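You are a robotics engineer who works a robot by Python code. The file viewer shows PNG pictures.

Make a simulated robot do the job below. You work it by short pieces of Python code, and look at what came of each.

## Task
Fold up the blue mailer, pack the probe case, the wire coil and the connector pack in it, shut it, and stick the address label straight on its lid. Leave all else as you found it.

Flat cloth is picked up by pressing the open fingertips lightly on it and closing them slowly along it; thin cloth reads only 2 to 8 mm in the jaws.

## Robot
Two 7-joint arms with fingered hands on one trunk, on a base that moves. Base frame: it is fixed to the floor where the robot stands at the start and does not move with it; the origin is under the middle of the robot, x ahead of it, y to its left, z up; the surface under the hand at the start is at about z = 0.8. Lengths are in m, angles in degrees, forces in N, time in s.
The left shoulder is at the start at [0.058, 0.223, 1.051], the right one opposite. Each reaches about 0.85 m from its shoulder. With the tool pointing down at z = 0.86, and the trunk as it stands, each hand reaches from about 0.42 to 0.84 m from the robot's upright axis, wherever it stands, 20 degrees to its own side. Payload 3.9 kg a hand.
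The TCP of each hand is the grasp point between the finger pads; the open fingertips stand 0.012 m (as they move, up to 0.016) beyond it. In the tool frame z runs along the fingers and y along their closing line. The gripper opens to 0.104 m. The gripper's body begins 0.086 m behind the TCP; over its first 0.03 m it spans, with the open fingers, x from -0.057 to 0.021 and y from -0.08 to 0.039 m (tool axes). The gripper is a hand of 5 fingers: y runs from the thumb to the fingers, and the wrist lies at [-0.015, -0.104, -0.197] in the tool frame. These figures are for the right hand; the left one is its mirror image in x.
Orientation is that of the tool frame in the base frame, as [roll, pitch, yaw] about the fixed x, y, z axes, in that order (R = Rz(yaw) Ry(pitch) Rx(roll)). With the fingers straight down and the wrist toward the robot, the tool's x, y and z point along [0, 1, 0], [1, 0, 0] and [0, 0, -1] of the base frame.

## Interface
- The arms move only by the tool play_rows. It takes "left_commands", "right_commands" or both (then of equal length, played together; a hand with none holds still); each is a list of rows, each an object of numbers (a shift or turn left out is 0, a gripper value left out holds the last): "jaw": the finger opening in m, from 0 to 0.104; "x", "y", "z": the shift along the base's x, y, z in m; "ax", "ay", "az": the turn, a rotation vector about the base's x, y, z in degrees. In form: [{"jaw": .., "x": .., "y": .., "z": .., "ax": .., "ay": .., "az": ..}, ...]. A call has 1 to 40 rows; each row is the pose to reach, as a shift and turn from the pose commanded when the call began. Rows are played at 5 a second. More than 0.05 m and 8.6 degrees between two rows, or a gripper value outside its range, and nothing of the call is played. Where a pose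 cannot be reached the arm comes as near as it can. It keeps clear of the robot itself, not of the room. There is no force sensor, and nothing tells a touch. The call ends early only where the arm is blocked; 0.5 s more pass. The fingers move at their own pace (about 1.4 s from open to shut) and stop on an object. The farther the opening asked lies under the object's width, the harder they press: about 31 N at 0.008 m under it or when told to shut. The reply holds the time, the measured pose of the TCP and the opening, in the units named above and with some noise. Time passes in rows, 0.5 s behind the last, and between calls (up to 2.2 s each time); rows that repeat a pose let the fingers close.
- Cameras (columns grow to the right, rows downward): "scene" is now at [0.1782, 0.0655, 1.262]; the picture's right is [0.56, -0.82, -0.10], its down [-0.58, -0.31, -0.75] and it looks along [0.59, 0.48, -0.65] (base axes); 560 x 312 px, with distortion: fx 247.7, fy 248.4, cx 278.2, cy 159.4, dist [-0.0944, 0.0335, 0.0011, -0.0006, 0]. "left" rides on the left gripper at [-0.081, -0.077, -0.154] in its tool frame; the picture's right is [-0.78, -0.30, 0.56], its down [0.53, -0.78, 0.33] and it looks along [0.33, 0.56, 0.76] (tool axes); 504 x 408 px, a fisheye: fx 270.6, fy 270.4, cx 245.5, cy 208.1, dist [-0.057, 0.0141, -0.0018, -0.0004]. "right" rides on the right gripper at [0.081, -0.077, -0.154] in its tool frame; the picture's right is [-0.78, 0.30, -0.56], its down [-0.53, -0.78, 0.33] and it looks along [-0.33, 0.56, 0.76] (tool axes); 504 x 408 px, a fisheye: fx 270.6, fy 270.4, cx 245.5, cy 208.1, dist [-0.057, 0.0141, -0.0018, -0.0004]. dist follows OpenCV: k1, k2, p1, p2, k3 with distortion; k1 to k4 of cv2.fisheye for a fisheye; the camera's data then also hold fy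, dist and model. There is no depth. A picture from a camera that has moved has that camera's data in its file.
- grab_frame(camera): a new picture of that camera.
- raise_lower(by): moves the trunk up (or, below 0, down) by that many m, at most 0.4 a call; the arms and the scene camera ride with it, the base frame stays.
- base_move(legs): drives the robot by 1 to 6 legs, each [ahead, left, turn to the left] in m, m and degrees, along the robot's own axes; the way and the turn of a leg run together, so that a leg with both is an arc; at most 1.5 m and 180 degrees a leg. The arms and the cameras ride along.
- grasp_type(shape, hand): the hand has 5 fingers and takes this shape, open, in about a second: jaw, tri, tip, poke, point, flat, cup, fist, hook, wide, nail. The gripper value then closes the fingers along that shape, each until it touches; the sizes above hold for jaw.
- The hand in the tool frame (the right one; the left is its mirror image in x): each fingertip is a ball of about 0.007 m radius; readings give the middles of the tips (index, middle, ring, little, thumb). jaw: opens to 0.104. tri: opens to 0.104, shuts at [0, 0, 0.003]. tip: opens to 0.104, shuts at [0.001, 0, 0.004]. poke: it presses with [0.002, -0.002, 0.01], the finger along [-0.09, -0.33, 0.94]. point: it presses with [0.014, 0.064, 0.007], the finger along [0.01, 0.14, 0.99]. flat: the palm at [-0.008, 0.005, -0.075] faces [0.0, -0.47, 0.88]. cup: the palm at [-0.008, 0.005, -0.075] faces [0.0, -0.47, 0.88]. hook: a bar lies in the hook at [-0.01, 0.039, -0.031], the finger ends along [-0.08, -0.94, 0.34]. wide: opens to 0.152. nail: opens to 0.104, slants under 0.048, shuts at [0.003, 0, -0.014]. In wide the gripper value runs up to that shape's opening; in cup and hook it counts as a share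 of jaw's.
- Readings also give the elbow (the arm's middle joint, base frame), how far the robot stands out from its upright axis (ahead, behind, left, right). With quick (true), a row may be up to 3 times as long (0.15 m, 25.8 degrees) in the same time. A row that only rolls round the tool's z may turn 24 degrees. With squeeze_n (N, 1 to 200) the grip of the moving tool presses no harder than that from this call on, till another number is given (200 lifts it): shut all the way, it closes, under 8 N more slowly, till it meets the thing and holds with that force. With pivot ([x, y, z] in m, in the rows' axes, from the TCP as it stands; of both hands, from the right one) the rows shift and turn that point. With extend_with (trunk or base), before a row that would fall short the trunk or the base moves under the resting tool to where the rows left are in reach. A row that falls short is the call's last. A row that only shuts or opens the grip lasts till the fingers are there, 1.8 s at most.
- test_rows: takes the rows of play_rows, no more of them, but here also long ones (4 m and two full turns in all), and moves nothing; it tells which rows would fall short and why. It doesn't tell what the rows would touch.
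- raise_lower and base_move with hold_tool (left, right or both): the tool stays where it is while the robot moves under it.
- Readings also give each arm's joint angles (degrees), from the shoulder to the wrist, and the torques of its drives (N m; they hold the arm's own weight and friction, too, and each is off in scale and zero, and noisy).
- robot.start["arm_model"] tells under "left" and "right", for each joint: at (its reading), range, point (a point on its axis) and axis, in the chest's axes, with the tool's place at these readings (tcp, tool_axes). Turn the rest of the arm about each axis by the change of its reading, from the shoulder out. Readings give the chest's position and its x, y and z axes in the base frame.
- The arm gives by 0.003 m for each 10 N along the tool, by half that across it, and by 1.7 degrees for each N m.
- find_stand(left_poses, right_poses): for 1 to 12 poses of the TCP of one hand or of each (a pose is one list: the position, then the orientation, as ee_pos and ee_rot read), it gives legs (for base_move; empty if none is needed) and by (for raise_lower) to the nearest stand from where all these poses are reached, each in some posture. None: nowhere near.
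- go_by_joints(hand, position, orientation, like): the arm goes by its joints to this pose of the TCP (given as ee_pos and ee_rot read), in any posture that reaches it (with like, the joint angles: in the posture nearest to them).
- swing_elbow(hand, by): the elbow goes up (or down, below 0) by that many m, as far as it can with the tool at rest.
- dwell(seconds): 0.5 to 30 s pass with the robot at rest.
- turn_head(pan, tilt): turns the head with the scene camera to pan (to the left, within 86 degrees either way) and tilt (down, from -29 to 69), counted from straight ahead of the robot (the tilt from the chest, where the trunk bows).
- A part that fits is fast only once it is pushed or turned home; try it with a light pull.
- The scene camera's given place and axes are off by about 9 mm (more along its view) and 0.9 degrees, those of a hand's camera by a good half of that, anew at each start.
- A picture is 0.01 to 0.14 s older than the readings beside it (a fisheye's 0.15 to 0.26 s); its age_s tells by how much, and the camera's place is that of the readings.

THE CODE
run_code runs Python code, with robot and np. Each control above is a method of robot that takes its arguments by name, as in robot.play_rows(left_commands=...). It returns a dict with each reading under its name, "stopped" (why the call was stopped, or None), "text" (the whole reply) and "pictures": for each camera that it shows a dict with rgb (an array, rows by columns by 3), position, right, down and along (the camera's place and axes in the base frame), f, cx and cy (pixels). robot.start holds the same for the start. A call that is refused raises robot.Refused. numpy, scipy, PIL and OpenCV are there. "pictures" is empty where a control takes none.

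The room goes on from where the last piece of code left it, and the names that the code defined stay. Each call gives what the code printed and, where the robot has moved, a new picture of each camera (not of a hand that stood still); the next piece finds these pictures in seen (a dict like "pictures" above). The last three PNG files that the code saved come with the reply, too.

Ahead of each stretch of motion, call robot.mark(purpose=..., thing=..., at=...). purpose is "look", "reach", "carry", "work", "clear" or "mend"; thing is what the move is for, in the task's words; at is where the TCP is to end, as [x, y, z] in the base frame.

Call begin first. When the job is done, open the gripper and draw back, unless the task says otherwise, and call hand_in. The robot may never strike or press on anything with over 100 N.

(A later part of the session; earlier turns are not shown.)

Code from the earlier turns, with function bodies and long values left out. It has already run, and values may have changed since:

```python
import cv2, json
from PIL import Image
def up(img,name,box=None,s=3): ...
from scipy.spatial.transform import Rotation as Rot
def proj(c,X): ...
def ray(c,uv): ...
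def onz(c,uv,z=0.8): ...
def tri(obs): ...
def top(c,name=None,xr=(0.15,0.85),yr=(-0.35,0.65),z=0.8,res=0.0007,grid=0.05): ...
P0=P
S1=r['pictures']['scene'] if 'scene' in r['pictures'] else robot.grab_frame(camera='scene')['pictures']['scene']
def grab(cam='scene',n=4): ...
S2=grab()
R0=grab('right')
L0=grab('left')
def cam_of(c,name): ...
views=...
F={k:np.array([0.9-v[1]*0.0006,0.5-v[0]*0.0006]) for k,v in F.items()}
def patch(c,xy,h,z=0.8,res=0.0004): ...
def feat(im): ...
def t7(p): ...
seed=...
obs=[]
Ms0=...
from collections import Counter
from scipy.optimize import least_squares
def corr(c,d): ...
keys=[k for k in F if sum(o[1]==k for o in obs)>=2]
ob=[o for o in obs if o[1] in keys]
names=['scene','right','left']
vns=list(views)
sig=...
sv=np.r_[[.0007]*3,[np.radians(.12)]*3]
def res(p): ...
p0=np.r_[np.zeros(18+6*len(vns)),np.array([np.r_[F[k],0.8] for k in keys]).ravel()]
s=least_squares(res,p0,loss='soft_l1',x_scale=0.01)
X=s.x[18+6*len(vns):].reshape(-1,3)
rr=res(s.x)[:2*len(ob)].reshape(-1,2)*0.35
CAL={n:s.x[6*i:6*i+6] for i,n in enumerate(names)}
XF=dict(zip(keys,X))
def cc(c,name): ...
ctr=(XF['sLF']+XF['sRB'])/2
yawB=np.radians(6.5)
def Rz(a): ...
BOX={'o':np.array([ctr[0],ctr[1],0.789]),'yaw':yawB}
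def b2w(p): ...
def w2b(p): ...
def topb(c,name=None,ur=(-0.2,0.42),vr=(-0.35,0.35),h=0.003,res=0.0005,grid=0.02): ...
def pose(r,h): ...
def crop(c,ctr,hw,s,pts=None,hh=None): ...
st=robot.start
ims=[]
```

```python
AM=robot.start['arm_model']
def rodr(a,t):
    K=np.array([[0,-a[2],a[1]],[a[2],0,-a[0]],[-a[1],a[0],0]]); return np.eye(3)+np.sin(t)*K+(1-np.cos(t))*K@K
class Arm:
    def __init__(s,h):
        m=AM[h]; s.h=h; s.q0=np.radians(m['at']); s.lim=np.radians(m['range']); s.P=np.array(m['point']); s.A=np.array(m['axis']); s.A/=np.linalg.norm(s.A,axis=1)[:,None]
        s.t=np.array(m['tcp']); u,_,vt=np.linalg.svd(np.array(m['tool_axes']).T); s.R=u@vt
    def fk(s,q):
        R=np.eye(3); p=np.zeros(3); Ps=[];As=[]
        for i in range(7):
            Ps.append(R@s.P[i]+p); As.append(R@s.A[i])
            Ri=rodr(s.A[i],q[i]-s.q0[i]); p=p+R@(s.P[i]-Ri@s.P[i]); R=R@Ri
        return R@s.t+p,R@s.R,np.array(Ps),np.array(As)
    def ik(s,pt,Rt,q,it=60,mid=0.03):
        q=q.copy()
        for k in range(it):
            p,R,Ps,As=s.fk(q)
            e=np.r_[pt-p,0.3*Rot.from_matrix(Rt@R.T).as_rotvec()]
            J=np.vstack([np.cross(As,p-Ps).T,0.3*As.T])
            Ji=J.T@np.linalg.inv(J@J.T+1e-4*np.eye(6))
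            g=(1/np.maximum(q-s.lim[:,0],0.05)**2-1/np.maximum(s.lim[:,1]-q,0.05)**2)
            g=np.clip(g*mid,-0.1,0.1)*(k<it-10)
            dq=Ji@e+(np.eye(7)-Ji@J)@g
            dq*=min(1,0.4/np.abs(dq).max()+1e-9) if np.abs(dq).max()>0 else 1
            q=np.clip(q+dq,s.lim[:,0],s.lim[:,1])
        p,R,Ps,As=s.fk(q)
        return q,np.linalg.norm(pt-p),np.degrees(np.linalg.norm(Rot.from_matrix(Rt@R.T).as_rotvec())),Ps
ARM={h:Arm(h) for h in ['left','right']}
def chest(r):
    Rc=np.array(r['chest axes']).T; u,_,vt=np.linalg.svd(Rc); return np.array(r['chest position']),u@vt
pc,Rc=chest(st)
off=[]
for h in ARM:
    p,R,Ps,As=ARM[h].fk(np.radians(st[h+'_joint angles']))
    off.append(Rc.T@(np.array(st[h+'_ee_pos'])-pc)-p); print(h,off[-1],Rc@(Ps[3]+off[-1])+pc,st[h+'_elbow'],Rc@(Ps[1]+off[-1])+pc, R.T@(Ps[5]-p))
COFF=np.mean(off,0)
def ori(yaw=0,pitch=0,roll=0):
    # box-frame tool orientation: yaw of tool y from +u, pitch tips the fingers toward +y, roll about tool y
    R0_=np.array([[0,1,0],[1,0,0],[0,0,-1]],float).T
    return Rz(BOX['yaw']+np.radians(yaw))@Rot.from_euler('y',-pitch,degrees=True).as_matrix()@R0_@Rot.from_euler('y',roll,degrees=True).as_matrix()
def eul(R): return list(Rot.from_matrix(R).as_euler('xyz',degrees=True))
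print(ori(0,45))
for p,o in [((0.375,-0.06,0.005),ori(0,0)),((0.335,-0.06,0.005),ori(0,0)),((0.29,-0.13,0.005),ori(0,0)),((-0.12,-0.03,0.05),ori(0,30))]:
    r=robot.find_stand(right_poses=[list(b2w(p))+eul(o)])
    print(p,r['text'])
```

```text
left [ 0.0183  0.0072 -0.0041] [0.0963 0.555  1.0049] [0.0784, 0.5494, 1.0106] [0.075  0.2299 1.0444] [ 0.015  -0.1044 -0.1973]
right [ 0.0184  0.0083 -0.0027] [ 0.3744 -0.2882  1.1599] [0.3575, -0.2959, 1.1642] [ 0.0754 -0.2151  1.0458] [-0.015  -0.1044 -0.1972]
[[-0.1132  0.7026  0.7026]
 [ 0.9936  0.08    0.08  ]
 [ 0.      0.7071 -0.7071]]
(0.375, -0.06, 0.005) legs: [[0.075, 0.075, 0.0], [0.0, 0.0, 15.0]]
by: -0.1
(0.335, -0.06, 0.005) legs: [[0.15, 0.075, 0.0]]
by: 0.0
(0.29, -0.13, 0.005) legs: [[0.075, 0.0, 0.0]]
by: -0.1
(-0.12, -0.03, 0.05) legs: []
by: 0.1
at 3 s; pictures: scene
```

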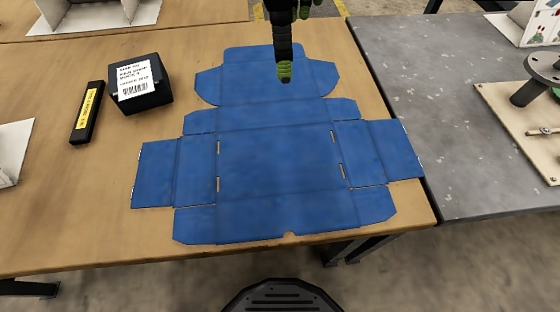

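```python
from scipy.spatial.transform import Slerp
CMD={}; LAST={}
def note_(r):
    LAST.update({k:v for k,v in r.items() if k not in('pictures','text')}); return r
def sync(hs=('left','right'),r=None):
    r=r or LAST
    for h in hs:
        p,R=pose(r,h); CMD[h]=[p,R,CMD[h][2] if h in CMD else 0.104]
LAST.update({k:v for k,v in st.items() if k not in('pictures','text')}); sync()
def W(p=None,R=None,j=None,v=0.04,w=7.5,n=1): return dict(p=None if p is None else np.array(p,float),R=R,j=j,v=v,w=w,n=n)
def expand(h,wps,start=None):
    p,R,j=start or CMD[h]; out=[]
    for w in wps:
        p1=p if w['p'] is None else w['p']; R1=R if w['R'] is None else w['R']; j1=j if w['j'] is None else w['j']
        rv=Rot.from_matrix(R1@R.T).as_rotvec()
        n=int(max(w['n'],np.ceil(np.linalg.norm(p1-p)/w['v']-1e-6),np.ceil(np.degrees(np.linalg.norm(rv))/w['w']-1e-6)))
        for k in range(1,n+1):
            t=k/n; out.append([p+(p1-p)*t,Rot.from_rotvec(rv*t).as_matrix()@R,j+(j1-j)*t])
        p,R,j=p1,R1,j1
    return out
def torows(h,ps,withjaw=True):
    p0,R0_,j0=CMD[h]; rows=[]; jl=j0
    for p,R,j in ps:
        d=p-p0; a=np.degrees(Rot.from_matrix(R@R0_.T).as_rotvec())
        row=dict(x=float(d[0]),y=float(d[1]),z=float(d[2]),ax=float(a[0]),ay=float(a[1]),az=float(a[2]))
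        if withjaw and abs(j-jl)>1e-6: row['jaw']=float(max(0,j)); jl=j
        rows.append(row)
    return rows
def show(r=None,hs=('left','right')):
    r=r or LAST
    for h in hs:
        p,R=pose(r,h); e=p-CMD[h][0]; a=np.degrees(Rot.from_matrix(R@CMD[h][1].T).as_rotvec())
        print(h,'box',(w2b(p)*1000).round(1),'err mm',(e@Rz(BOX['yaw'])*1000).round(1),'deg',(a@Rz(BOX['yaw'])).round(1),'w',r[h+'_grip_width'],'q',r[h+'_joint angles'],'tq',r[h+'_joint torques'])
def tipsb(h,r=None):
    r=r or LAST; p,R=pose(r,h); return w2b(p+np.array(r[h+'_fingertips'])@R.T)
def play(left=None,right=None,test=False,raw=False,quiet=False,**kw):
    ps={h:(w if raw else expand(h,w)) for h,w in (('left',left),('right',right)) if w}
    n=max(len(v) for v in ps.values())
    for h in ps: ps[h]=ps[h]+[ps[h][-1]]*(n-len(ps[h]))
    if test:
        idx=np.unique(np.linspace(0,n-1,min(n,40)).round().astype(int))
        r=robot.test_rows(**{h+'_commands':torows(h,[ps[h][i] for i in idx]) for h in ps}); print(n,'rows:',r['text']); return r
    nc=int(np.ceil(n/40)); sz=int(np.ceil(n/nc))
    for i in range(0,n,sz):
        r=note_(robot.play_rows(**{h+'_commands':torows(h,ps[h][i:i+sz]) for h in ps},**kw))
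        for h in ps: CMD[h]=list(ps[h][i:i+sz][-1])
        if r['stopped']: print('STOPPED',r['stopped'],r['text'][:600]); break
    if not quiet: print('rows',n,'t',r['time']); show(r,list(ps))
    return r
D=np.array([-0.04,0.03,0])
for yaw,u,v in [(0,0.011,-0.08),(0,-0.059,-0.08),(30,-0.03,-0.09),(45,-0.04,-0.1)]:
    play(right=[W(b2w((u,v,0.06)),ori(yaw)),W(b2w((u,v,0.012))),W(b2w(np.array((u,v,0.012))+D))],test=True)
play(left=[W(b2w(np.array((0.375,0.07,0.06))+D),ori(0)),W(b2w(np.array((0.375,0.07,0.0))+D))],test=True);
```

```text
10 rows: every row is in reach
right fingertips at the last pose, as now bent (base frame): [[0.473, -0.031, 0.796], [0.475, -0.047, 0.795], [0.477, -0.064, 0.799], [0.477, -0.079, 0.818], [0.357, -0.05, 0.797]]
10 rows: every row is in reach
right fingertips at the last pose, as now bent (base frame): [[0.403, -0.039, 0.796], [0.406, -0.055, 0.795], [0.408, -0.072, 0.799], [0.408, -0.087, 0.818], [0.287, -0.058, 0.797]]
10 rows: every row is in reach
right fingertips at the last pose, as now bent (base frame): [[0.419, -0.018, 0.796], [0.43, -0.031, 0.795], [0.44, -0.045, 0.799], [0.447, -0.058, 0.818], [0.329, -0.093, 0.797]]
11 rows: every row is in reach
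right fingertips at the last pose, as now bent (base frame): [[0.399, -0.02, 0.796], [0.412, -0.029, 0.795], [0.426, -0.04, 0.799], [0.436, -0.051, 0.818], [0.331, -0.115, 0.797]]
16 rows: every row is in reach
left fingertips at the last pose, as now bent (base frame): [[0.818, 0.15, 0.784], [0.817, 0.167, 0.783], [0.816, 0.184, 0.787], [0.811, 0.198, 0.806], [0.701, 0.142, 0.784]]
at 3 s; pictures: scene
```

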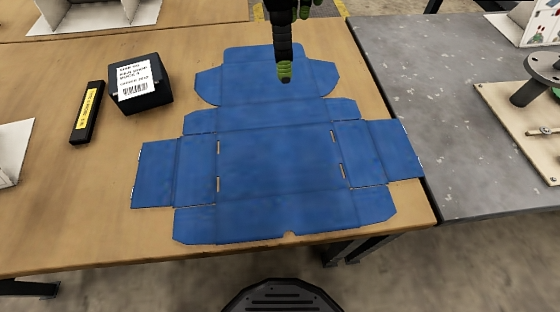

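```python
robot.mark(purpose="reach",thing="blue mailer",at=list(map(float,b2w((-0.05,-0.082,0.011)))))
r=note_(robot.grasp_type(shape='nail',hand='left')); print(r['left_fingertips'],r['left_grip_width'])
sync()
r=play(right=[W(b2w((-0.05,-0.082,0.05)),ori(25),0.09),W(b2w((-0.05,-0.082,0.024)),v=0.015),W(b2w((-0.05,-0.082,0.011)),v=0.005)],
       left=[W(b2w((0.2,0.2,0.17)),ori(0),0.07),W(b2w((0.345,0.10,0.05)),ori(0),0.046)])
print(r['left_fingertips'],r['right_fingertips']); print(tipsb('right')); print(r['chest position'])
```

```text
[[0.0003, 0.0579, 0.0022], [0.0097, -0.003, -0.0418], [0.0248, -0.0081, -0.0494], [0.0367, -0.0099, -0.0558], [-0.0003, -0.059, 0.0026]] 0.0978
rows 15 t 7.9
left box [258.3 156.9 118.8] err mm [-86.7  56.9  68.8] deg [ 0.2 -0.2 -0.2] w 0.0577 q [-64.7, 145.3, 76.0, 81.7, 71.3, -65.1, 59.3] tq [17.43, 0.9, 6.53, -1.83, -0.49, 0.39, -0.14]
right box [-48.3 -80.   23.6] err mm [ 1.7  2.  12.6] deg [ 0.  -0.8  0.1] w 0.0899 q [94.0, 47.0, -93.9, 138.9, -134.0, 70.5, -112.6] tq [1.92, 1.02, -2.67, -1.04, 1.0, 1.34, -0.1]
[[0.0004, 0.0359, -0.0065], [0.0082, -0.0038, -0.0468], [0.025, -0.0065, -0.0544], [0.0371, -0.0071, -0.0621], [-0.0003, -0.0376, -0.0081]] [[0.005, 0.0462, 0.006], [-0.0116, 0.0493, 0.0025], [-0.0278, 0.0531, 0.0], [-0.043, 0.0512, -0.0162], [-0.0001, -0.0515, 0.0024]]
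[[-0.0085 -0.0558  0.0181]
 [ 0.0013 -0.0696  0.0218]
 [ 0.0116 -0.0826  0.0244]
 [ 0.0161 -0.0972  0.0406]
 [-0.0948 -0.1019  0.0206]]
[0.0342, 0.006, 1.059]
at 8 s; pictures: scene, right, left
```

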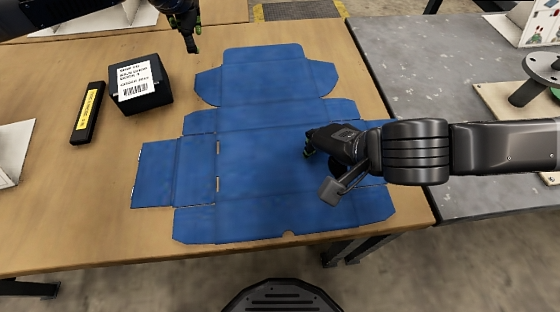

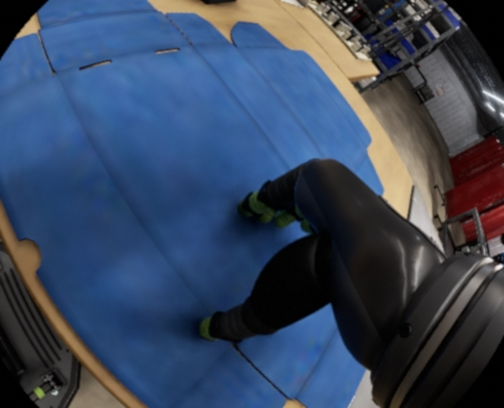

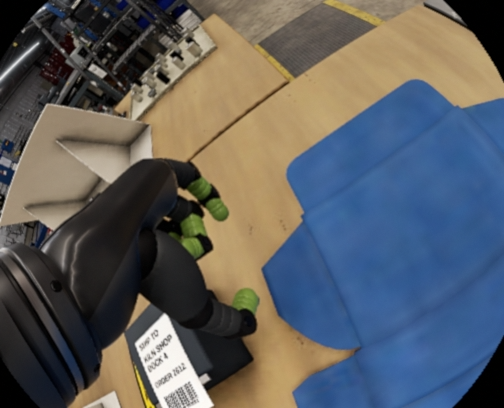

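```python
print(r['text'])
R1=grab('right'); L1=grab('left'); S3=grab()
up(R1['rgb'],'a.png',(150,150,350,370),s=6)
```

```text
time: 7.9
left_ee_pos: [0.6791, 0.1971, 0.9078]
left_ee_rot: [179.8, -0.2, 96.3]
left_grip_width: 0.0577
left_shape: nail
left_fingertips: [[0.0004, 0.0359, -0.0065], [0.0082, -0.0038, -0.0468], [0.025, -0.0065, -0.0544], [0.0371, -0.0071, -0.0621], [-0.0003, -0.0376, -0.0081]]
left_joint angles: [-64.7, 145.3, 76.0, 81.7, 71.3, -65.1, 59.3]
left_joint torques: [17.43, 0.9, 6.53, -1.83, -0.49, 0.39, -0.14]
left_elbow: [0.3292, 0.3929, 1.1247]
left hand out of reach, approached as far as the arm can: row 12 (row 12: joint 1, 2 at its end (1 is at the shoulder); short by 0.016 m and 0.0 degrees)
right_ee_pos: [0.4013, -0.0729, 0.8126]
right_ee_rot: [179.3, 0.3, 121.6]
right_grip_width: 0.0899
right_shape: jaw
right_fingertips: [[0.005, 0.0462, 0.006], [-0.0116, 0.0493, 0.0025], [-0.0278, 0.0531, 0.0], [-0.043, 0.0512, -0.0162], [-0.0001, -0.0515, 0.0024]]
right_joint angles: [94.0, 47.0, -93.9, 138.9, -134.0, 70.5, -112.6]
right_joint torques: [1.92, 1.02, -2.67, -1.04, 1.0, 1.34, -0.1]
right_elbow: [0.2946, -0.4478, 1.0262]
left joints allow a turn about the tool's z of: [50.0, 0.0]
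right joints allow a turn about the tool's z of: [310.0, -40.0]
trunk travel left (down, up): [-0.175, 0.216]
robot x, y, heading: [0.0022, -0.0021, -0.1]
stands out: [0.746, 0.416, 0.474, 0.509]
chest position: [0.0342, 0.006, 1.059]
chest axes: [[0.9837, -0.001, -0.1799], [0.0, 1.0, -0.0051], [0.1799, 0.005, 0.9837]]
head pan, tilt: [0.1, 47.9]
at 8 s; pictures: a.png
```

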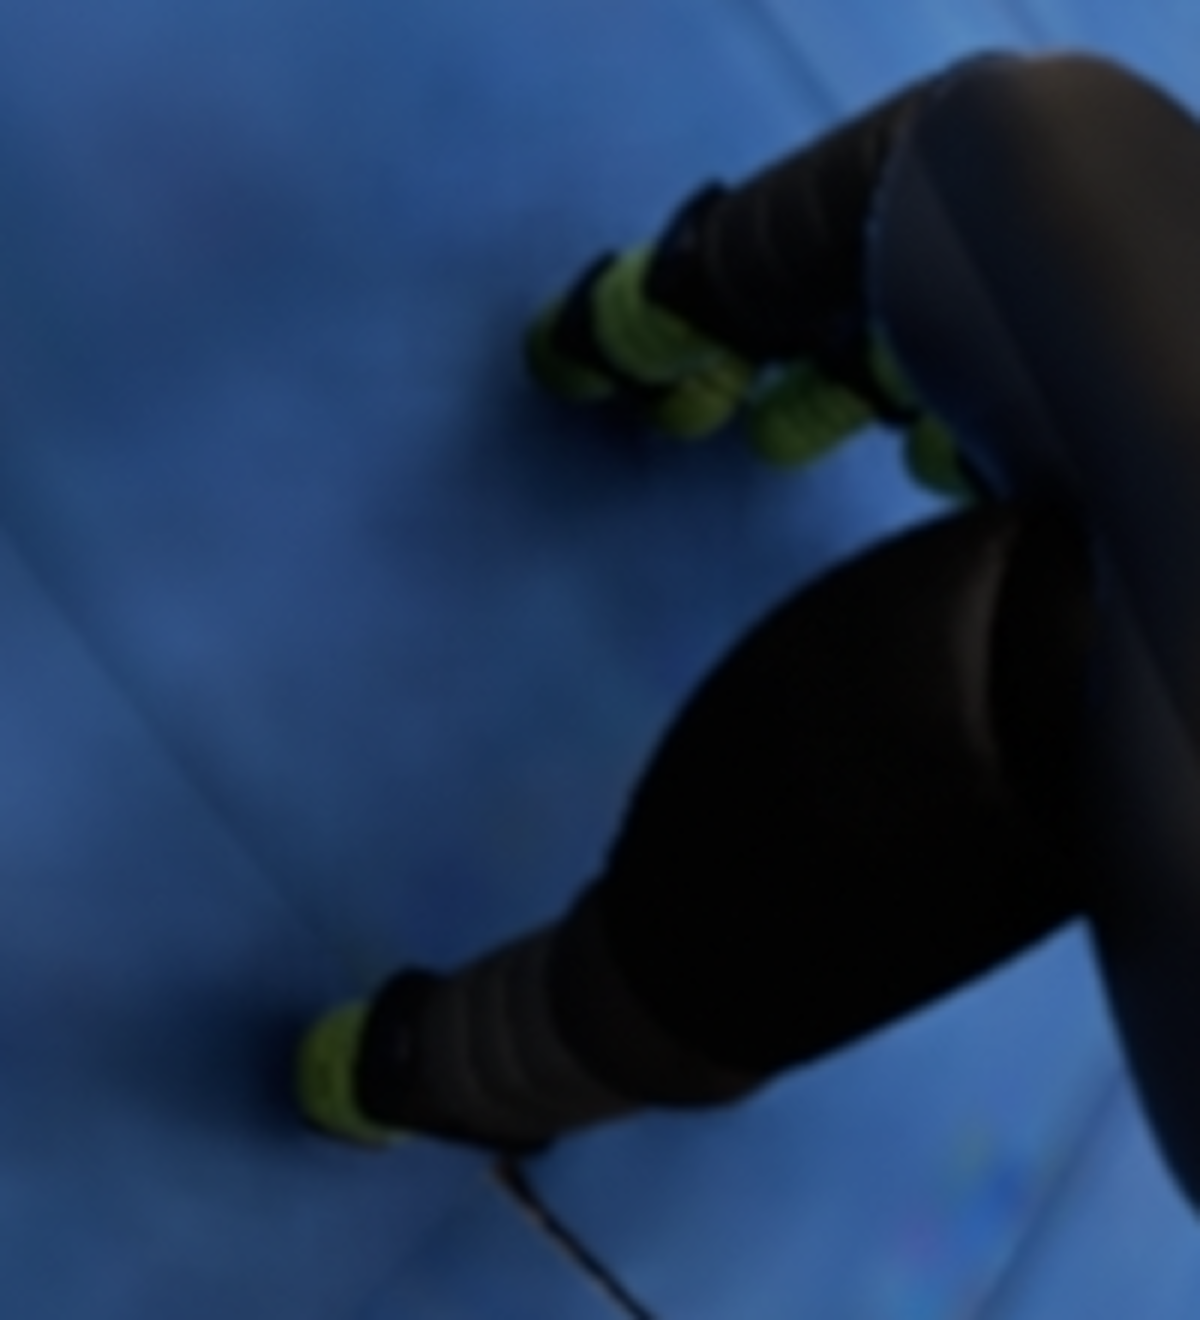

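```python
views.update({'R1':cam_of(R1,'right'),'L1':cam_of(L1,'left'),'S3':cam_of(S3,'scene')})
for vn in ['R1','L1','S3']:
    c=views[vn]; c2=cc(c,c['name'])
    for k in keys:
        if k[0]=='d': continue
        g=onz(c,proj(c,np.r_[XF[k][:2],0.802]),0.8)[0][:2] if vn!='S3' else F[k]
        if proj(c,np.r_[g,0.8])[0,0]<0: continue
        h=0.022 if k[0]=='s' else 0.012; w=0.014
        T,ok=patch(views['S2'],F[k],h); I,ok2=patch(c,g,h+w)
        if ok2.mean()<0.9: continue
        m=cv2.matchTemplate(feat(I),feat(T),cv2.TM_CCOEFF_NORMED)
        _,mx,_,loc=cv2.minMaxLoc(m); c0=(m.shape[0]-1)/2
        if mx<(0.7 if k[0]=='m' else 0.9) or min(loc)==0 or max(loc)==m.shape[0]-1: continue
        q=g-np.array([loc[1]-c0,loc[0]-c0])*0.0004
        obs.append((vn,k,proj(c,np.r_[q,0.8])[0]))
print(Counter(o[0] for o in obs))
ob=[o for o in obs if o[1] in keys]; vns=list(views)
flat=[k for k in keys if k[0] not in 'dm']
def res(p):
    D_={n:p[6*i:6*i+6] for i,n in enumerate(names)}
    E={n:p[18+6*i:24+6*i] for i,n in enumerate(vns)}
    X=p[18+6*len(vns):].reshape(-1,3)
    r=[]
    for vn in vns:
        C=corr(views[vn],D_[views[vn]['name']]+E[vn]); oo=[o for o in ob if o[0]==vn]
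        if oo: r.append(((proj(C,X[[keys.index(o[1]) for o in oo]])-np.array([o[2] for o in oo]))/(0.7 if vn=='R1' else 0.35)).ravel())
    r+= [D_[n]/sig[n] for n in names]+[E[v]/sv for v in vns]
    r.append((X[[keys.index(k) for k in flat],2]-0.802)/0.001)
    return np.concatenate(r)
p0=np.r_[np.zeros(18+6*len(vns)),np.array([np.r_[F[k],0.8] for k in keys]).ravel()]
s=least_squares(res,p0,loss='soft_l1',x_scale=0.01)
print('cost',s.cost,len(s.fun))
for i,n in enumerate(names): print(n,s.x[6*i:6*i+3],np.degrees(s.x[6*i+3:6*i+6]))
for i,n in enumerate(vns): print(n,s.x[18+6*i:21+6*i],np.degrees(s.x[21+6*i:24+6*i]))
X=s.x[18+6*len(vns):].reshape(-1,3); XF=dict(zip(keys,X))
CAL={n:s.x[6*i:6*i+6] for i,n in enumerate(names)}
ctr=(XF['sLF']+XF['sRB'])/2; BOX['o']=np.array([ctr[0],ctr[1],0.8])
d=XF['tkL']+XF['tkR']-2*XF['notch']; BOX['yaw']=np.arctan2(d[1],d[0]); print(BOX,np.degrees(BOX['yaw']))
for k in keys: print(k,(w2b(XF[k])*1000).round(1))
print(tri([(cc(P0['scene'],'scene'),(69,70.5)),(cc(S1,'scene'),(222,87))]))
```

```text
Counter({'S2': 33, 'S0': 25, 'R0': 24, 'S3': 24, 'L0': 22, 'S1': 13, 'L1': 9, 'R1': 2})
cost 43.68492116174844 387
scene [-0.0052  0.0061 -0.0049] [-0.6838 -0.2397  0.4093]
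right [ 0.0032 -0.0004 -0.0006] [0.2913 0.4993 0.2324]
left [ 0.008   0.0012 -0.0065] [-0.3866 -0.0885 -0.1858]
S0 [0.     0.0001 0.0001] [0.0062 0.0065 0.0359]
S1 [ 0.0001  0.     -0.    ] [-0.0072 -0.0071  0.0028]
S2 [-0.0001 -0.0001 -0.0002] [-0.0144 -0.0067 -0.0026]
R0 [ 0.0001  0.     -0.0003] [0.0277 0.015  0.0321]
L0 [-0.0002  0.     -0.0002] [ 0.0047 -0.0167  0.0143]
R1 [ 0.0001 -0.0001  0.0002] [ 0.0019  0.0219 -0.0059]
L1 [0.0005 0.0001 0.0001] [-0.04    0.0052 -0.0373]
S3 [-0.0002 -0.      0.0001] [-0.0052 -0.0032 -0.0191]
{'o': array([0.4335, 0.0136, 0.8   ]), 'yaw': np.float64(0.11234594684915523)} 6.436948599857664
sLB [ 43.1 125.    1.8]
sLF [-43.5 123.7   1.9]
sRB [  43.5 -123.7    2. ]
notch [-150.1   -1.1    1.8]
LiB [ 73.5 290.3   2.5]
LiF [-76.6 289.7   2.5]
LFear [-140.8  204.2    1.8]
LBear [140.  204.7   1.9]
Lw1 [288.  187.6   1.9]
Lw2 [229.6 188.3   1. ]
tkL [385.5 108.8   2.4]
tkR [ 384.6 -111.     2.5]
Rw1 [ 286.9 -186.8    2. ]
Rw2 [ 227.6 -186.8    2.6]
RBear [ 142.6 -204.5    1.6]
RiF [ -76.3 -291.     2.5]
RFear [-138.8 -204.2    2.5]
cLF [-82.8 129.    1.7]
cRB [  84.6 -130.1    1.9]
jL [158.8 122.7   2.4]
jR [ 163.3 -124.8    0.6]
m1 [340.8 185.6  -0.7]
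m2 [322.5 144.9   0.1]
d1 [159.2 344.6   4.4]
d2 [189.4 236.3   5.8]
LoB [ 80.9 206.8   2.3]
LoF [-83.3 207.3   1.8]
tjL [312.  118.    1.6]
tjR [ 313.  -118.7    2. ]
(array([0.2734, 0.5109, 1.1687]), [0.0021700527198817467, 0.00217005271988224])
at 8 s; pictures: none, as the robot has not moved
```

```python
import re
def play(left=None,right=None,test=False,raw=False,quiet=False,check=True,**kw):
    ps={h:(w if raw else expand(h,w)) for h,w in (('left',left),('right',right)) if w}
    n=max(len(v) for v in ps.values())
    for h in ps: ps[h]=ps[h]+[ps[h][-1]]*(n-len(ps[h]))
    if test or check:
        idx=np.unique(np.linspace(0,n-1,min(n,40)).round().astype(int))
        r=robot.test_rows(**{h+'_commands':torows(h,[ps[h][i] for i in idx]) for h in ps})
        if test or 'every row is in reach' not in r['text']:
            print(n,'rows:',r['text'])
            if test: return r
            raise Exception('not played')
    nc=int(np.ceil(n/40)); sz=int(np.ceil(n/nc))
    for i in range(0,n,sz):
        r=note_(robot.play_rows(**{h+'_commands':torows(h,ps[h][i:i+sz]) for h in ps},**kw))
        m=re.search(r'(left|right) hand out of reach.*?row (\d+)',r['text'])
        k=int(m.group(2))-1 if m else -1
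        for h in ps: CMD[h]=list(ps[h][i:i+sz][k])
        if m or r['stopped']:
            print('STOPPED',r['stopped'],[l for l in r['text'].split('\n') if not re.match(r'(left_|right_|time|chest|stands|trunk|robot x|head)',l)])
            if m: sync([m.group(1)])
            raise Exception('stopped')
    extra=[l for l in r['text'].split('\n') if not re.match(r'(left_|right_|time|chest|stands|trunk|robot x|head|(left|right) joints allow)',l)]
    if extra: print(extra)
    if not quiet: print('rows',n,'t',r['time']); show(r,list(ps))
    return r
CMD['left'][2]=0.0577; sync(['left'])
def fkw(h,q,r=None):
    pc,Rc=chest(r or LAST); p,R,Ps,As=ARM[h].fk(np.radians(q))
    return Rc@(p+COFF)+pc,Rc@R,(Ps+COFF)@Rc.T+pc,As@Rc.T
def ikw(h,p,R,q,r=None,**kw):
    pc,Rc=chest(r or LAST)
    q,e,a,Ps=ARM[h].ik(Rc.T@(np.array(p)-pc)-COFF,Rc.T@R,np.radians(q),**kw)
    return np.degrees(q),e,a,(Ps+COFF)@Rc.T+pc
print(fkw('left',LAST['left_joint angles'])[0],LAST['left_ee_pos'],fkw('right',LAST['right_joint angles'])[0],LAST['right_ee_pos'])
# card
for nm,a,b in [('br',(562/3,555/3),(860/3,613/3)),('bl',(245/3,500/3),(601/3,498/3))]:
    print(nm,onz(cc(P0['scene'],'scene'),[a],0.8),onz(cc(S1,'scene'),[b],0.8))
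qa=np.array(LAST['left_joint angles'])
pt=b2w((0.335,0.10,0.06))
qc,e,a,Ps=ikw('left',pt,ori(0),[100,20,-80,50,70,-60,60]); print('target',qc.round(0),e,a,Ps[3])
for pv in [(0.40,0.33,0.97),(0.42,0.30,0.97),(0.44,0.28,0.97)]:
  for q0 in ([30,80,0,135,70,-80,40],[50,65,-30,135,70,-80,40]):
    qb,e,a,Ps=ikw('left',pv,ori(0),q0,mid=0.0); print('via',pv,qb.round(0),round(e,4),Ps[3])
    for A,B in ((qa,qb),(qb,qc)):
        print('   ',[tuple(fkw('left',A+(B-A)*t)[0].round(2)) for t in (0.25,0.5,0.75)].__repr__().replace('np.float64',''))
topb(cc(S2,'scene'),'a.png',h=0.002);
```

```text
[0.6812 0.1976 0.912 ] [0.6791, 0.1971, 0.9078] [ 0.4061 -0.0704  0.8114] [0.4013, -0.0729, 0.8126]
br [[0.3749 0.5603 0.8   ]] [[0.3768 0.5556 0.8   ]]
bl [[0.2466 0.9598 0.8   ]] [[0.2448 0.9575 0.8   ]]
target [ 93.  17. -73.  53.  52. -71.  43.] 3.5652682413747997e-16 1.9467072065568122e-14 [0.3915 0.3072 1.0175]
via (0.4, 0.33, 0.97) [  59.   75.  -14.  136.   77. -102.   54.] 0.0 [0.1532 0.5452 1.0034]
    [((0.6), (0.39), (1.03)), ((0.48), (0.48), (1.03)), ((0.42), (0.45), (0.98))]
    [((0.51), (0.3), (0.95)), ((0.61), (0.24), (0.91)), ((0.69), (0.19), (0.87))]
via (0.4, 0.33, 0.97) [  62.   78.  -18.  136.   78. -100.   54.] 0.0 [0.1459 0.5482 1.014 ]
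    [((0.6), (0.39), (1.03)), ((0.48), (0.48), (1.04)), ((0.42), (0.45), (0.99))]
    [((0.51), (0.3), (0.95)), ((0.61), (0.25), (0.92)), ((0.69), (0.19), (0.88))]
via (0.42, 0.3, 0.97) [  68.   64.  -22.  135.   71. -111.   56.] 0.0 [0.2125 0.5202 0.982 ]
    [((0.59), (0.43), (1.03)), ((0.46), (0.52), (1.02)), ((0.42), (0.45), (0.96))]
    [((0.52), (0.25), (0.96)), ((0.61), (0.2), (0.92)), ((0.69), (0.17), (0.88))]
via (0.42, 0.3, 0.97) [  71.   66.  -26.  135.   72. -108.   58.] 0.0 [0.2044 0.5263 0.9944]
    [((0.59), (0.43), (1.03)), ((0.47), (0.52), (1.02)), ((0.43), (0.45), (0.96))]
    [((0.52), (0.26), (0.96)), ((0.61), (0.21), (0.92)), ((0.69), (0.17), (0.88))]
via (0.44, 0.28, 0.97) [  72.   57.  -27.  132.   66. -114.   57.] 0.0 [0.2458 0.5002 0.9754]
    [((0.59), (0.45), (1.03)), ((0.46), (0.54), (1.0)), ((0.43), (0.45), (0.94))]
    [((0.53), (0.23), (0.95)), ((0.62), (0.19), (0.92)), ((0.69), (0.16), (0.88))]
via (0.44, 0.28, 0.97) [  74.   60.  -31.  132.   68. -111.   59.] 0.0 [0.2382 0.5078 0.9882]
    [((0.59), (0.45), (1.03)), ((0.46), (0.54), (1.0)), ((0.44), (0.44), (0.94))]
    [((0.53), (0.23), (0.96)), ((0.62), (0.19), (0.92)), ((0.69), (0.16), (0.88))]
at 8 s; pictures: a.png
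```

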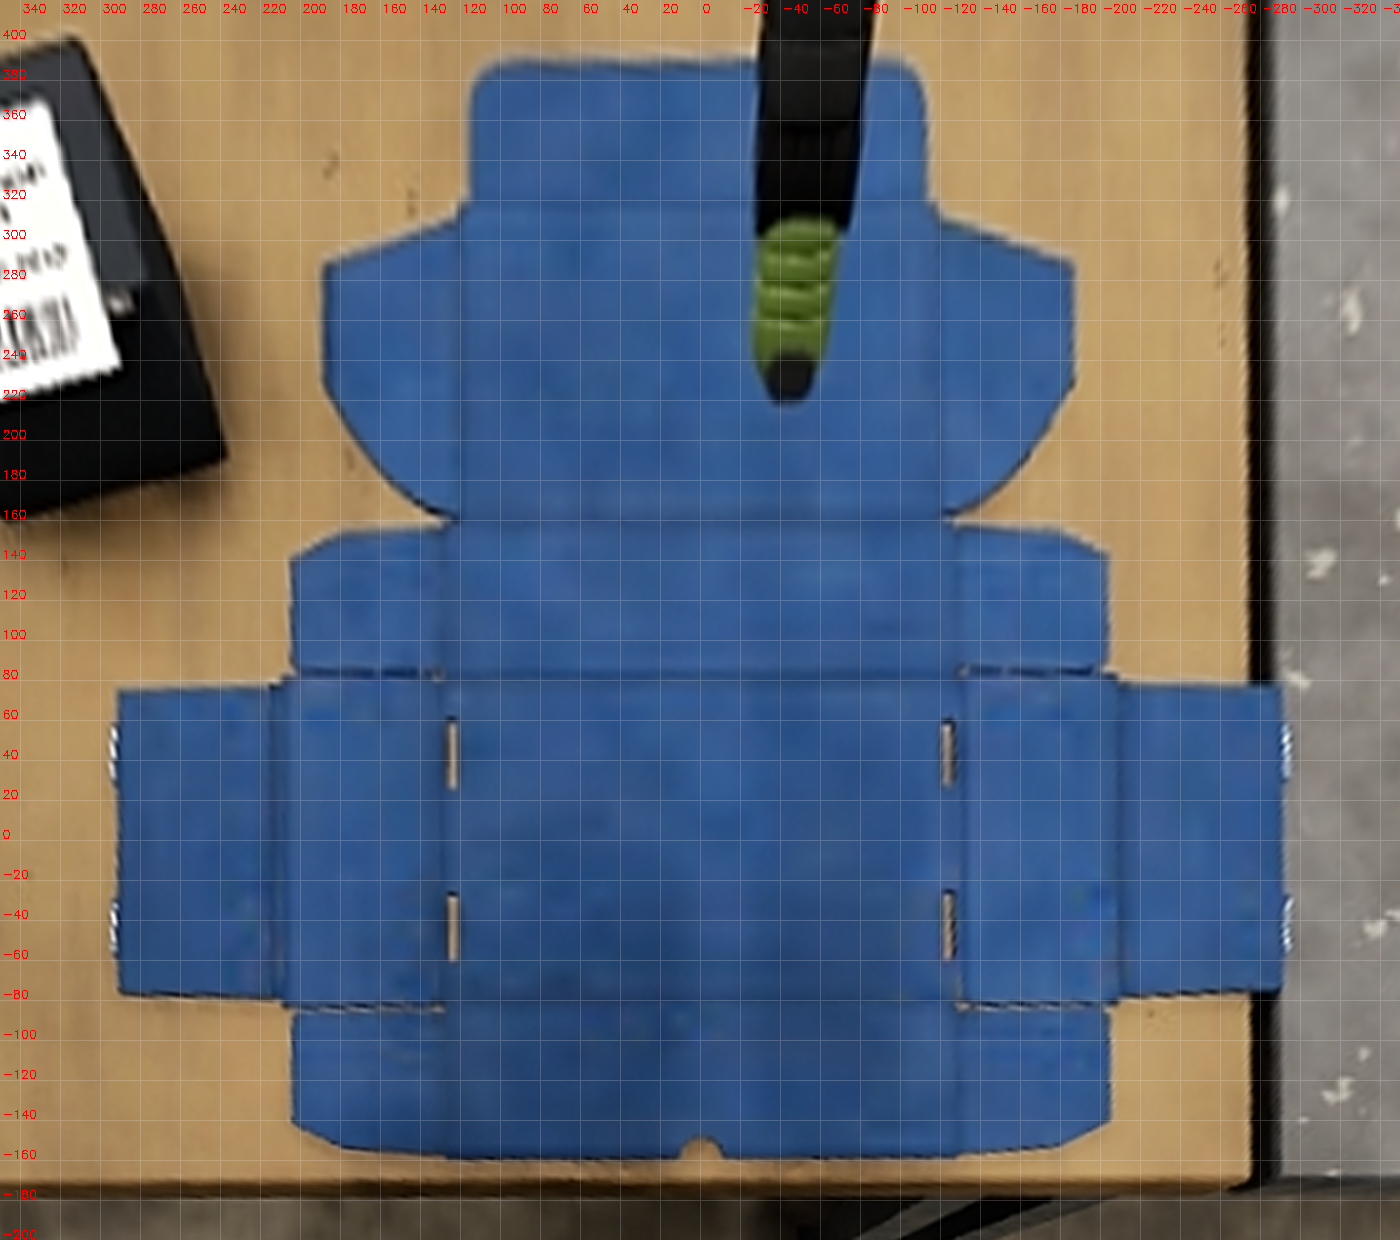

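```python
pr=CMD['right'][0].copy(); pr[2]=0.8095
Dw=Rz(BOX['yaw'])@np.array([-0.04,0.03,0])
robot.mark(purpose="work",thing="blue mailer",at=list(map(float,pr+Dw)))
r=play(right=[W(pr,n=2)],quiet=False); print(r['right_fingertips'])
r=play(right=[W(pr+Dw,v=0.008)],left=[W((0.55,0.27,0.97),ori(0)),W((0.40,0.34,0.99),ori(-4))])
print(r['right_fingertips'],r['left_elbow'])
```

```text
rows 2 t 8.7
right box [-42.6 -84.6  13.3] err mm [ 0.8 -0.3  3.8] deg [ 0.1 -0.7  0.1] w 0.0903 q [94.1, 47.2, -93.8, 139.4, -133.8, 70.8, -112.4] tq [7.96, 1.89, 1.32, 0.34, 0.11, 0.69, 0.04]
[[0.0059, 0.0544, 0.0039], [-0.0096, 0.05, 0.0037], [-0.0278, 0.0531, 0.0], [-0.043, 0.0512, -0.0162], [0.0005, -0.0508, 0.0044]]
rows 10 t 11.2
left box [  4.5 325.3 190.1] err mm [ 1.2 -2.9  0.1] deg [-0.3 -0.3  0.3] w 0.0577 q [-28.4, 93.7, 69.9, 133.6, 85.2, -86.2, 49.5] tq [5.31, 9.38, 5.09, -2.68, -0.51, 0.44, -0.1]
right box [-81.8 -53.2  14.7] err mm [1.6 1.1 5.2] deg [ 0.  -0.5  0.2] w 0.0883 q [92.9, 40.3, -94.1, 144.9, -137.1, 79.4, -103.1] tq [7.43, 0.88, 1.11, 0.65, 0.38, 0.25, 0.16]
[[0.0059, 0.0494, 0.0053], [-0.011, 0.0523, 0.0038], [-0.0278, 0.0531, 0.0], [-0.043, 0.0512, -0.0162], [-0.0011, -0.0472, 0.0037]] [0.0904, 0.55, 1.0777]
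at 11 s; pictures: scene, right, left
```

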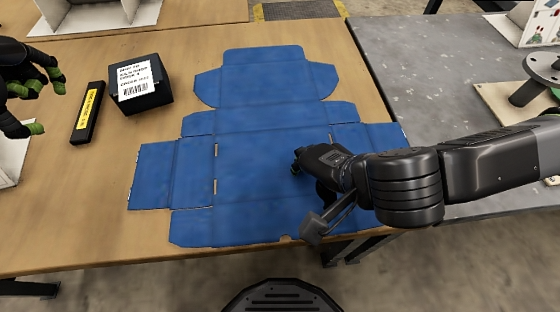

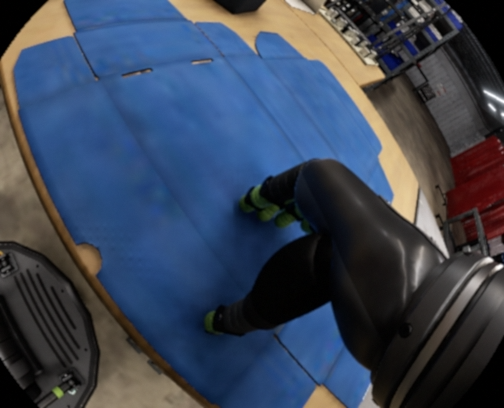

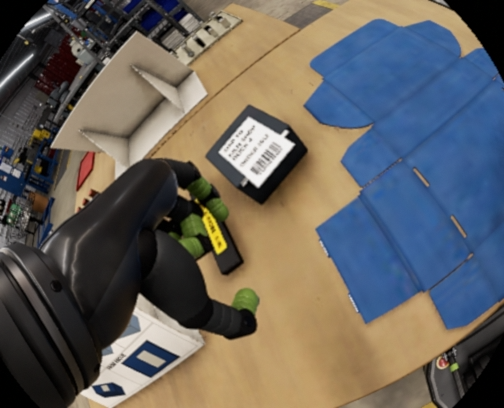

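```python
def mir(poly): return [(u,-v) for u,v in poly]
earF=[(-85.5,127.5),(-85.5,204.5),(-141,204.5),(-153,180),(-157,127.5)]
earB=[(-u,v) for u,v in earF]
wing=[(162,119),(163,130),(170,146),(183,160),(205,176),(229,188),(288,188),(310,119)]
outer=[(-82.5,131),(82.5,131),(82.5,208.5),(-82.5,208.5)]; strip=[(-79,208.5),(79,208.5),(79,214.5),(-79,214.5)]; inner=[(-78,214.5),(78,214.5),(75.5,290.5),(-75.5,290.5)]
# name: parent, hinge point, hinge axis (positive = folds up/in), polygon
PAN={'base':(None,None,None,[(-82,-131),(82,-131),(82,131),(-82,131)]),
'F':('base',(-82,0),(0,1),[(-82,-127.5),(-82,127.5),(-159,127.5),(-159,-127.5)]),
'B':('base',(82.5,0),(0,-1),[(82,-127.5),(82,127.5),(160,127.5),(160,-127.5)]),
'eFL':('F',(0,127.5),(1,0),earF),'eFR':('F',(0,-127.5),(-1,0),mir(earF)),'eBL':('B',(0,127.5),(1,0),earB),'eBR':('B',(0,-127.5),(-1,0),mir(earB)),
'lid':('B',(160,0),(0,-1),[(160,-119),(160,119),(317,119),(317,-119)]),
'wL':('lid',(0,119),(1,0),wing),'wR':('lid',(0,-119),(-1,0),mir(wing)),
'T':('lid',(317,0),(0,-1),[(317,-114.5),(317,114.5),(375,114.5),(385,110),(389.5,100),(389.5,-100),(385,-110),(375,-114.5)]),
'oL':('base',(0,131),(1,0),outer),'sL':('oL',(0,208.5),(1,0),strip),'iL':('sL',(0,214.5),(1,0),inner),
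'oR':('base',(0,-131),(-1,0),mir(outer)),'sR':('oR',(0,-208.5),(-1,0),mir(strip)),'iR':('sR',(0,-214.5),(-1,0),mir(inner))}
ANG={k:0.0 for k in PAN if k!='base'}
def frames(ang):
    T={'base':(np.eye(3),np.array([0,0,0.0012]))}
    for k,(par,hp,ax,poly) in PAN.items():
        if par is None: continue
        R=rodr(np.r_[ax,0.],np.radians(ang[k])); h=np.r_[hp,0]/1000
        Rp,tp=T[par]; T[k]=(Rp@R,Rp@(h-R@h)+tp)
    return T
def panels(ang=None,box=None):
    ang=ang or ANG; box=box or BOX; T=frames(ang); Rb=Rz(box['yaw'])
    return {k:(np.c_[np.array(PAN[k][3])/1000,np.zeros(len(PAN[k][3]))]@T[k][0].T+T[k][1])@Rb.T+box['o'] for k in PAN}
def ppt(k,uv,ang=None,n=0.0):
    T=frames(ang or ANG)[k]; return T[0]@np.array([uv[0]/1000,uv[1]/1000,n/1000])+T[1]
def dens(P_,n=6): return np.concatenate([P_[i]+(P_[(i+1)%len(P_)]-P_[i])*np.linspace(0,1,n,endpoint=False)[:,None] for i in range(len(P_))])
def overlay(c,name=None,s=3,box=None,ang=None,bx=None,pts=None,gamma=0.8,only=None,lines=True):
    x0,y0,x1,y1=box or (0,0,c['rgb'].shape[1],c['rgb'].shape[0])
    im=cv2.resize(c['rgb'][y0:y1,x0:x1],None,fx=s,fy=s,interpolation=cv2.INTER_CUBIC); im=(255*(im/255.)**gamma).astype(np.uint8)
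    for k,P_ in (panels(ang,bx).items() if lines else []):
        if only and k not in only: continue
        uv=proj(c,dens(P_)); q=((uv-[x0,y0]+0.5)*s-0.5)
        for i in range(len(q)):
            a,b=q[i],q[(i+1)%len(q)]
            if uv[i,0]>-5000 and uv[(i+1)%len(q),0]>-5000: cv2.line(im,tuple(map(int,(a*16).round())),tuple(map(int,(b*16).round())),(255,60,60),1,cv2.LINE_AA,4)
    for X_ in (pts if pts is not None else []):
        uv=proj(c,X_)[0]; q=tuple(map(int,((uv-[x0,y0]+0.5)*s-0.5).round())); d=np.linalg.norm(X_-c['position'])
        cv2.circle(im,q,2,(255,255,0),-1); cv2.circle(im,q,int(0.007/d*c['f']*s),(255,255,0),1)
    if name: Image.fromarray(im).save(name)
    return im
def G(cam='scene',n=3): 
    c=cc(grab(cam,n),cam); c['name']=cam; return c
def masks(c):
    f=c['rgb'].astype(np.float32)+2
    b=(f[...,2]-f[...,0])/(f[...,2]+f[...,0])
    blue=np.clip((b+0.12)/0.40,0,1)
    hsv=cv2.cvtColor(c['rgb'],cv2.COLOR_RGB2HSV)
    rob=((hsv[...,2]<75)&(b<0.2))|((hsv[...,0]>30)&(hsv[...,0]<60)&(hsv[...,1]>70))|((hsv[...,1]<60)&(hsv[...,2]<110))
    rob=cv2.morphologyEx(rob.astype(np.uint8),cv2.MORPH_OPEN,np.ones((3,3),np.uint8))
    rob=cv2.dilate(cv2.morphologyEx(rob,cv2.MORPH_CLOSE,np.ones((7,7),np.uint8)),np.ones((5,5),np.uint8))
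    return blue,rob==0
def render(c,ang,bx,s=4):
    H,W_=c['rgb'].shape[:2]; im=np.zeros((H*s,W_*s),np.uint8)
    for k,P_ in panels(ang,bx).items():
        uv=proj(c,dens(P_))
        uv=uv[uv[:,0]>-5000]
        if len(uv)>2: cv2.fillPoly(im,[(((uv+0.5)*s-0.5)*16).round().astype(np.int32)],255,cv2.LINE_8,4)
    return cv2.resize(im,(W_,H),interpolation=cv2.INTER_AREA).astype(np.float32)/255
def fit(cs,free,apply=True,blurs=(4,1.2),prior=25.):
    ms=[masks(c) for c in cs]
    def unpack(x):
        a=dict(ANG); b={'o':BOX['o'].copy(),'yaw':BOX['yaw']}
        for k,v in zip(free,x):
            if k=='x': b['o'][0]+=v/1000
            elif k=='y': b['o'][1]+=v/1000
            elif k=='z': b['o'][2]+=v/1000
            elif k=='yaw': b['yaw']+=np.radians(v/4)
            else: a[k]+=v
        return a,b
    x=np.zeros(len(free))
    for bl in blurs:
        def rs(x):
            a,b=unpack(x)
            return np.concatenate([cv2.GaussianBlur((render(c,a,b)-m[0])*m[1],(0,0),bl)[::2,::2].ravel() for c,m in zip(cs,ms)]+[x/prior*0.1])
        for it in range(10):
            r0=rs(x); J=np.stack([(rs(x+e*0.7)-rs(x-e*0.7))/1.4 for e in np.eye(len(x))],1)
            dx=-np.linalg.solve(J.T@J+1e-4*np.eye(len(x)),J.T@r0); dx*=min(1,8/np.abs(dx).max()); x=x+dx
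            if np.abs(dx).max()<0.1: break
    a,b=unpack(x)
    print('fit',{k:round(a[k],1) for k in free if k in a},b['o'].round(4),round(np.degrees(b['yaw']),2),'cost',round(float(r0@r0),1))
    if apply: ANG.update(a); BOX.update(b)
    return a,b
BOX0={'o':BOX['o'].copy(),'yaw':BOX['yaw']}
cS,cL,cR=G(),G('left'),G('right')
for c in (cS,cL,cR): fit([c],['x','y','yaw'],apply=False)
fit([cS,cL,cR],['x','y','yaw'])
overlay(cS,'a.png',s=4,box=(100,30,450,270)); overlay(cL,'b.png',s=4,box=(280,0,504,350)); overlay(cR,'c.png',s=3,box=(0,0,400,408));
```

```text
fit {} [0.427  0.0177 0.8   ] 5.95 cost 241.1
fit {} [0.4246 0.0187 0.8   ] 5.89 cost 597.9
fit {} [0.4264 0.0174 0.8   ] 6.18 cost 200.4
fit {} [0.4261 0.0181 0.8   ] 6.09 cost 1060.0
at 11 s; pictures: a.png, b.png, c.png
```

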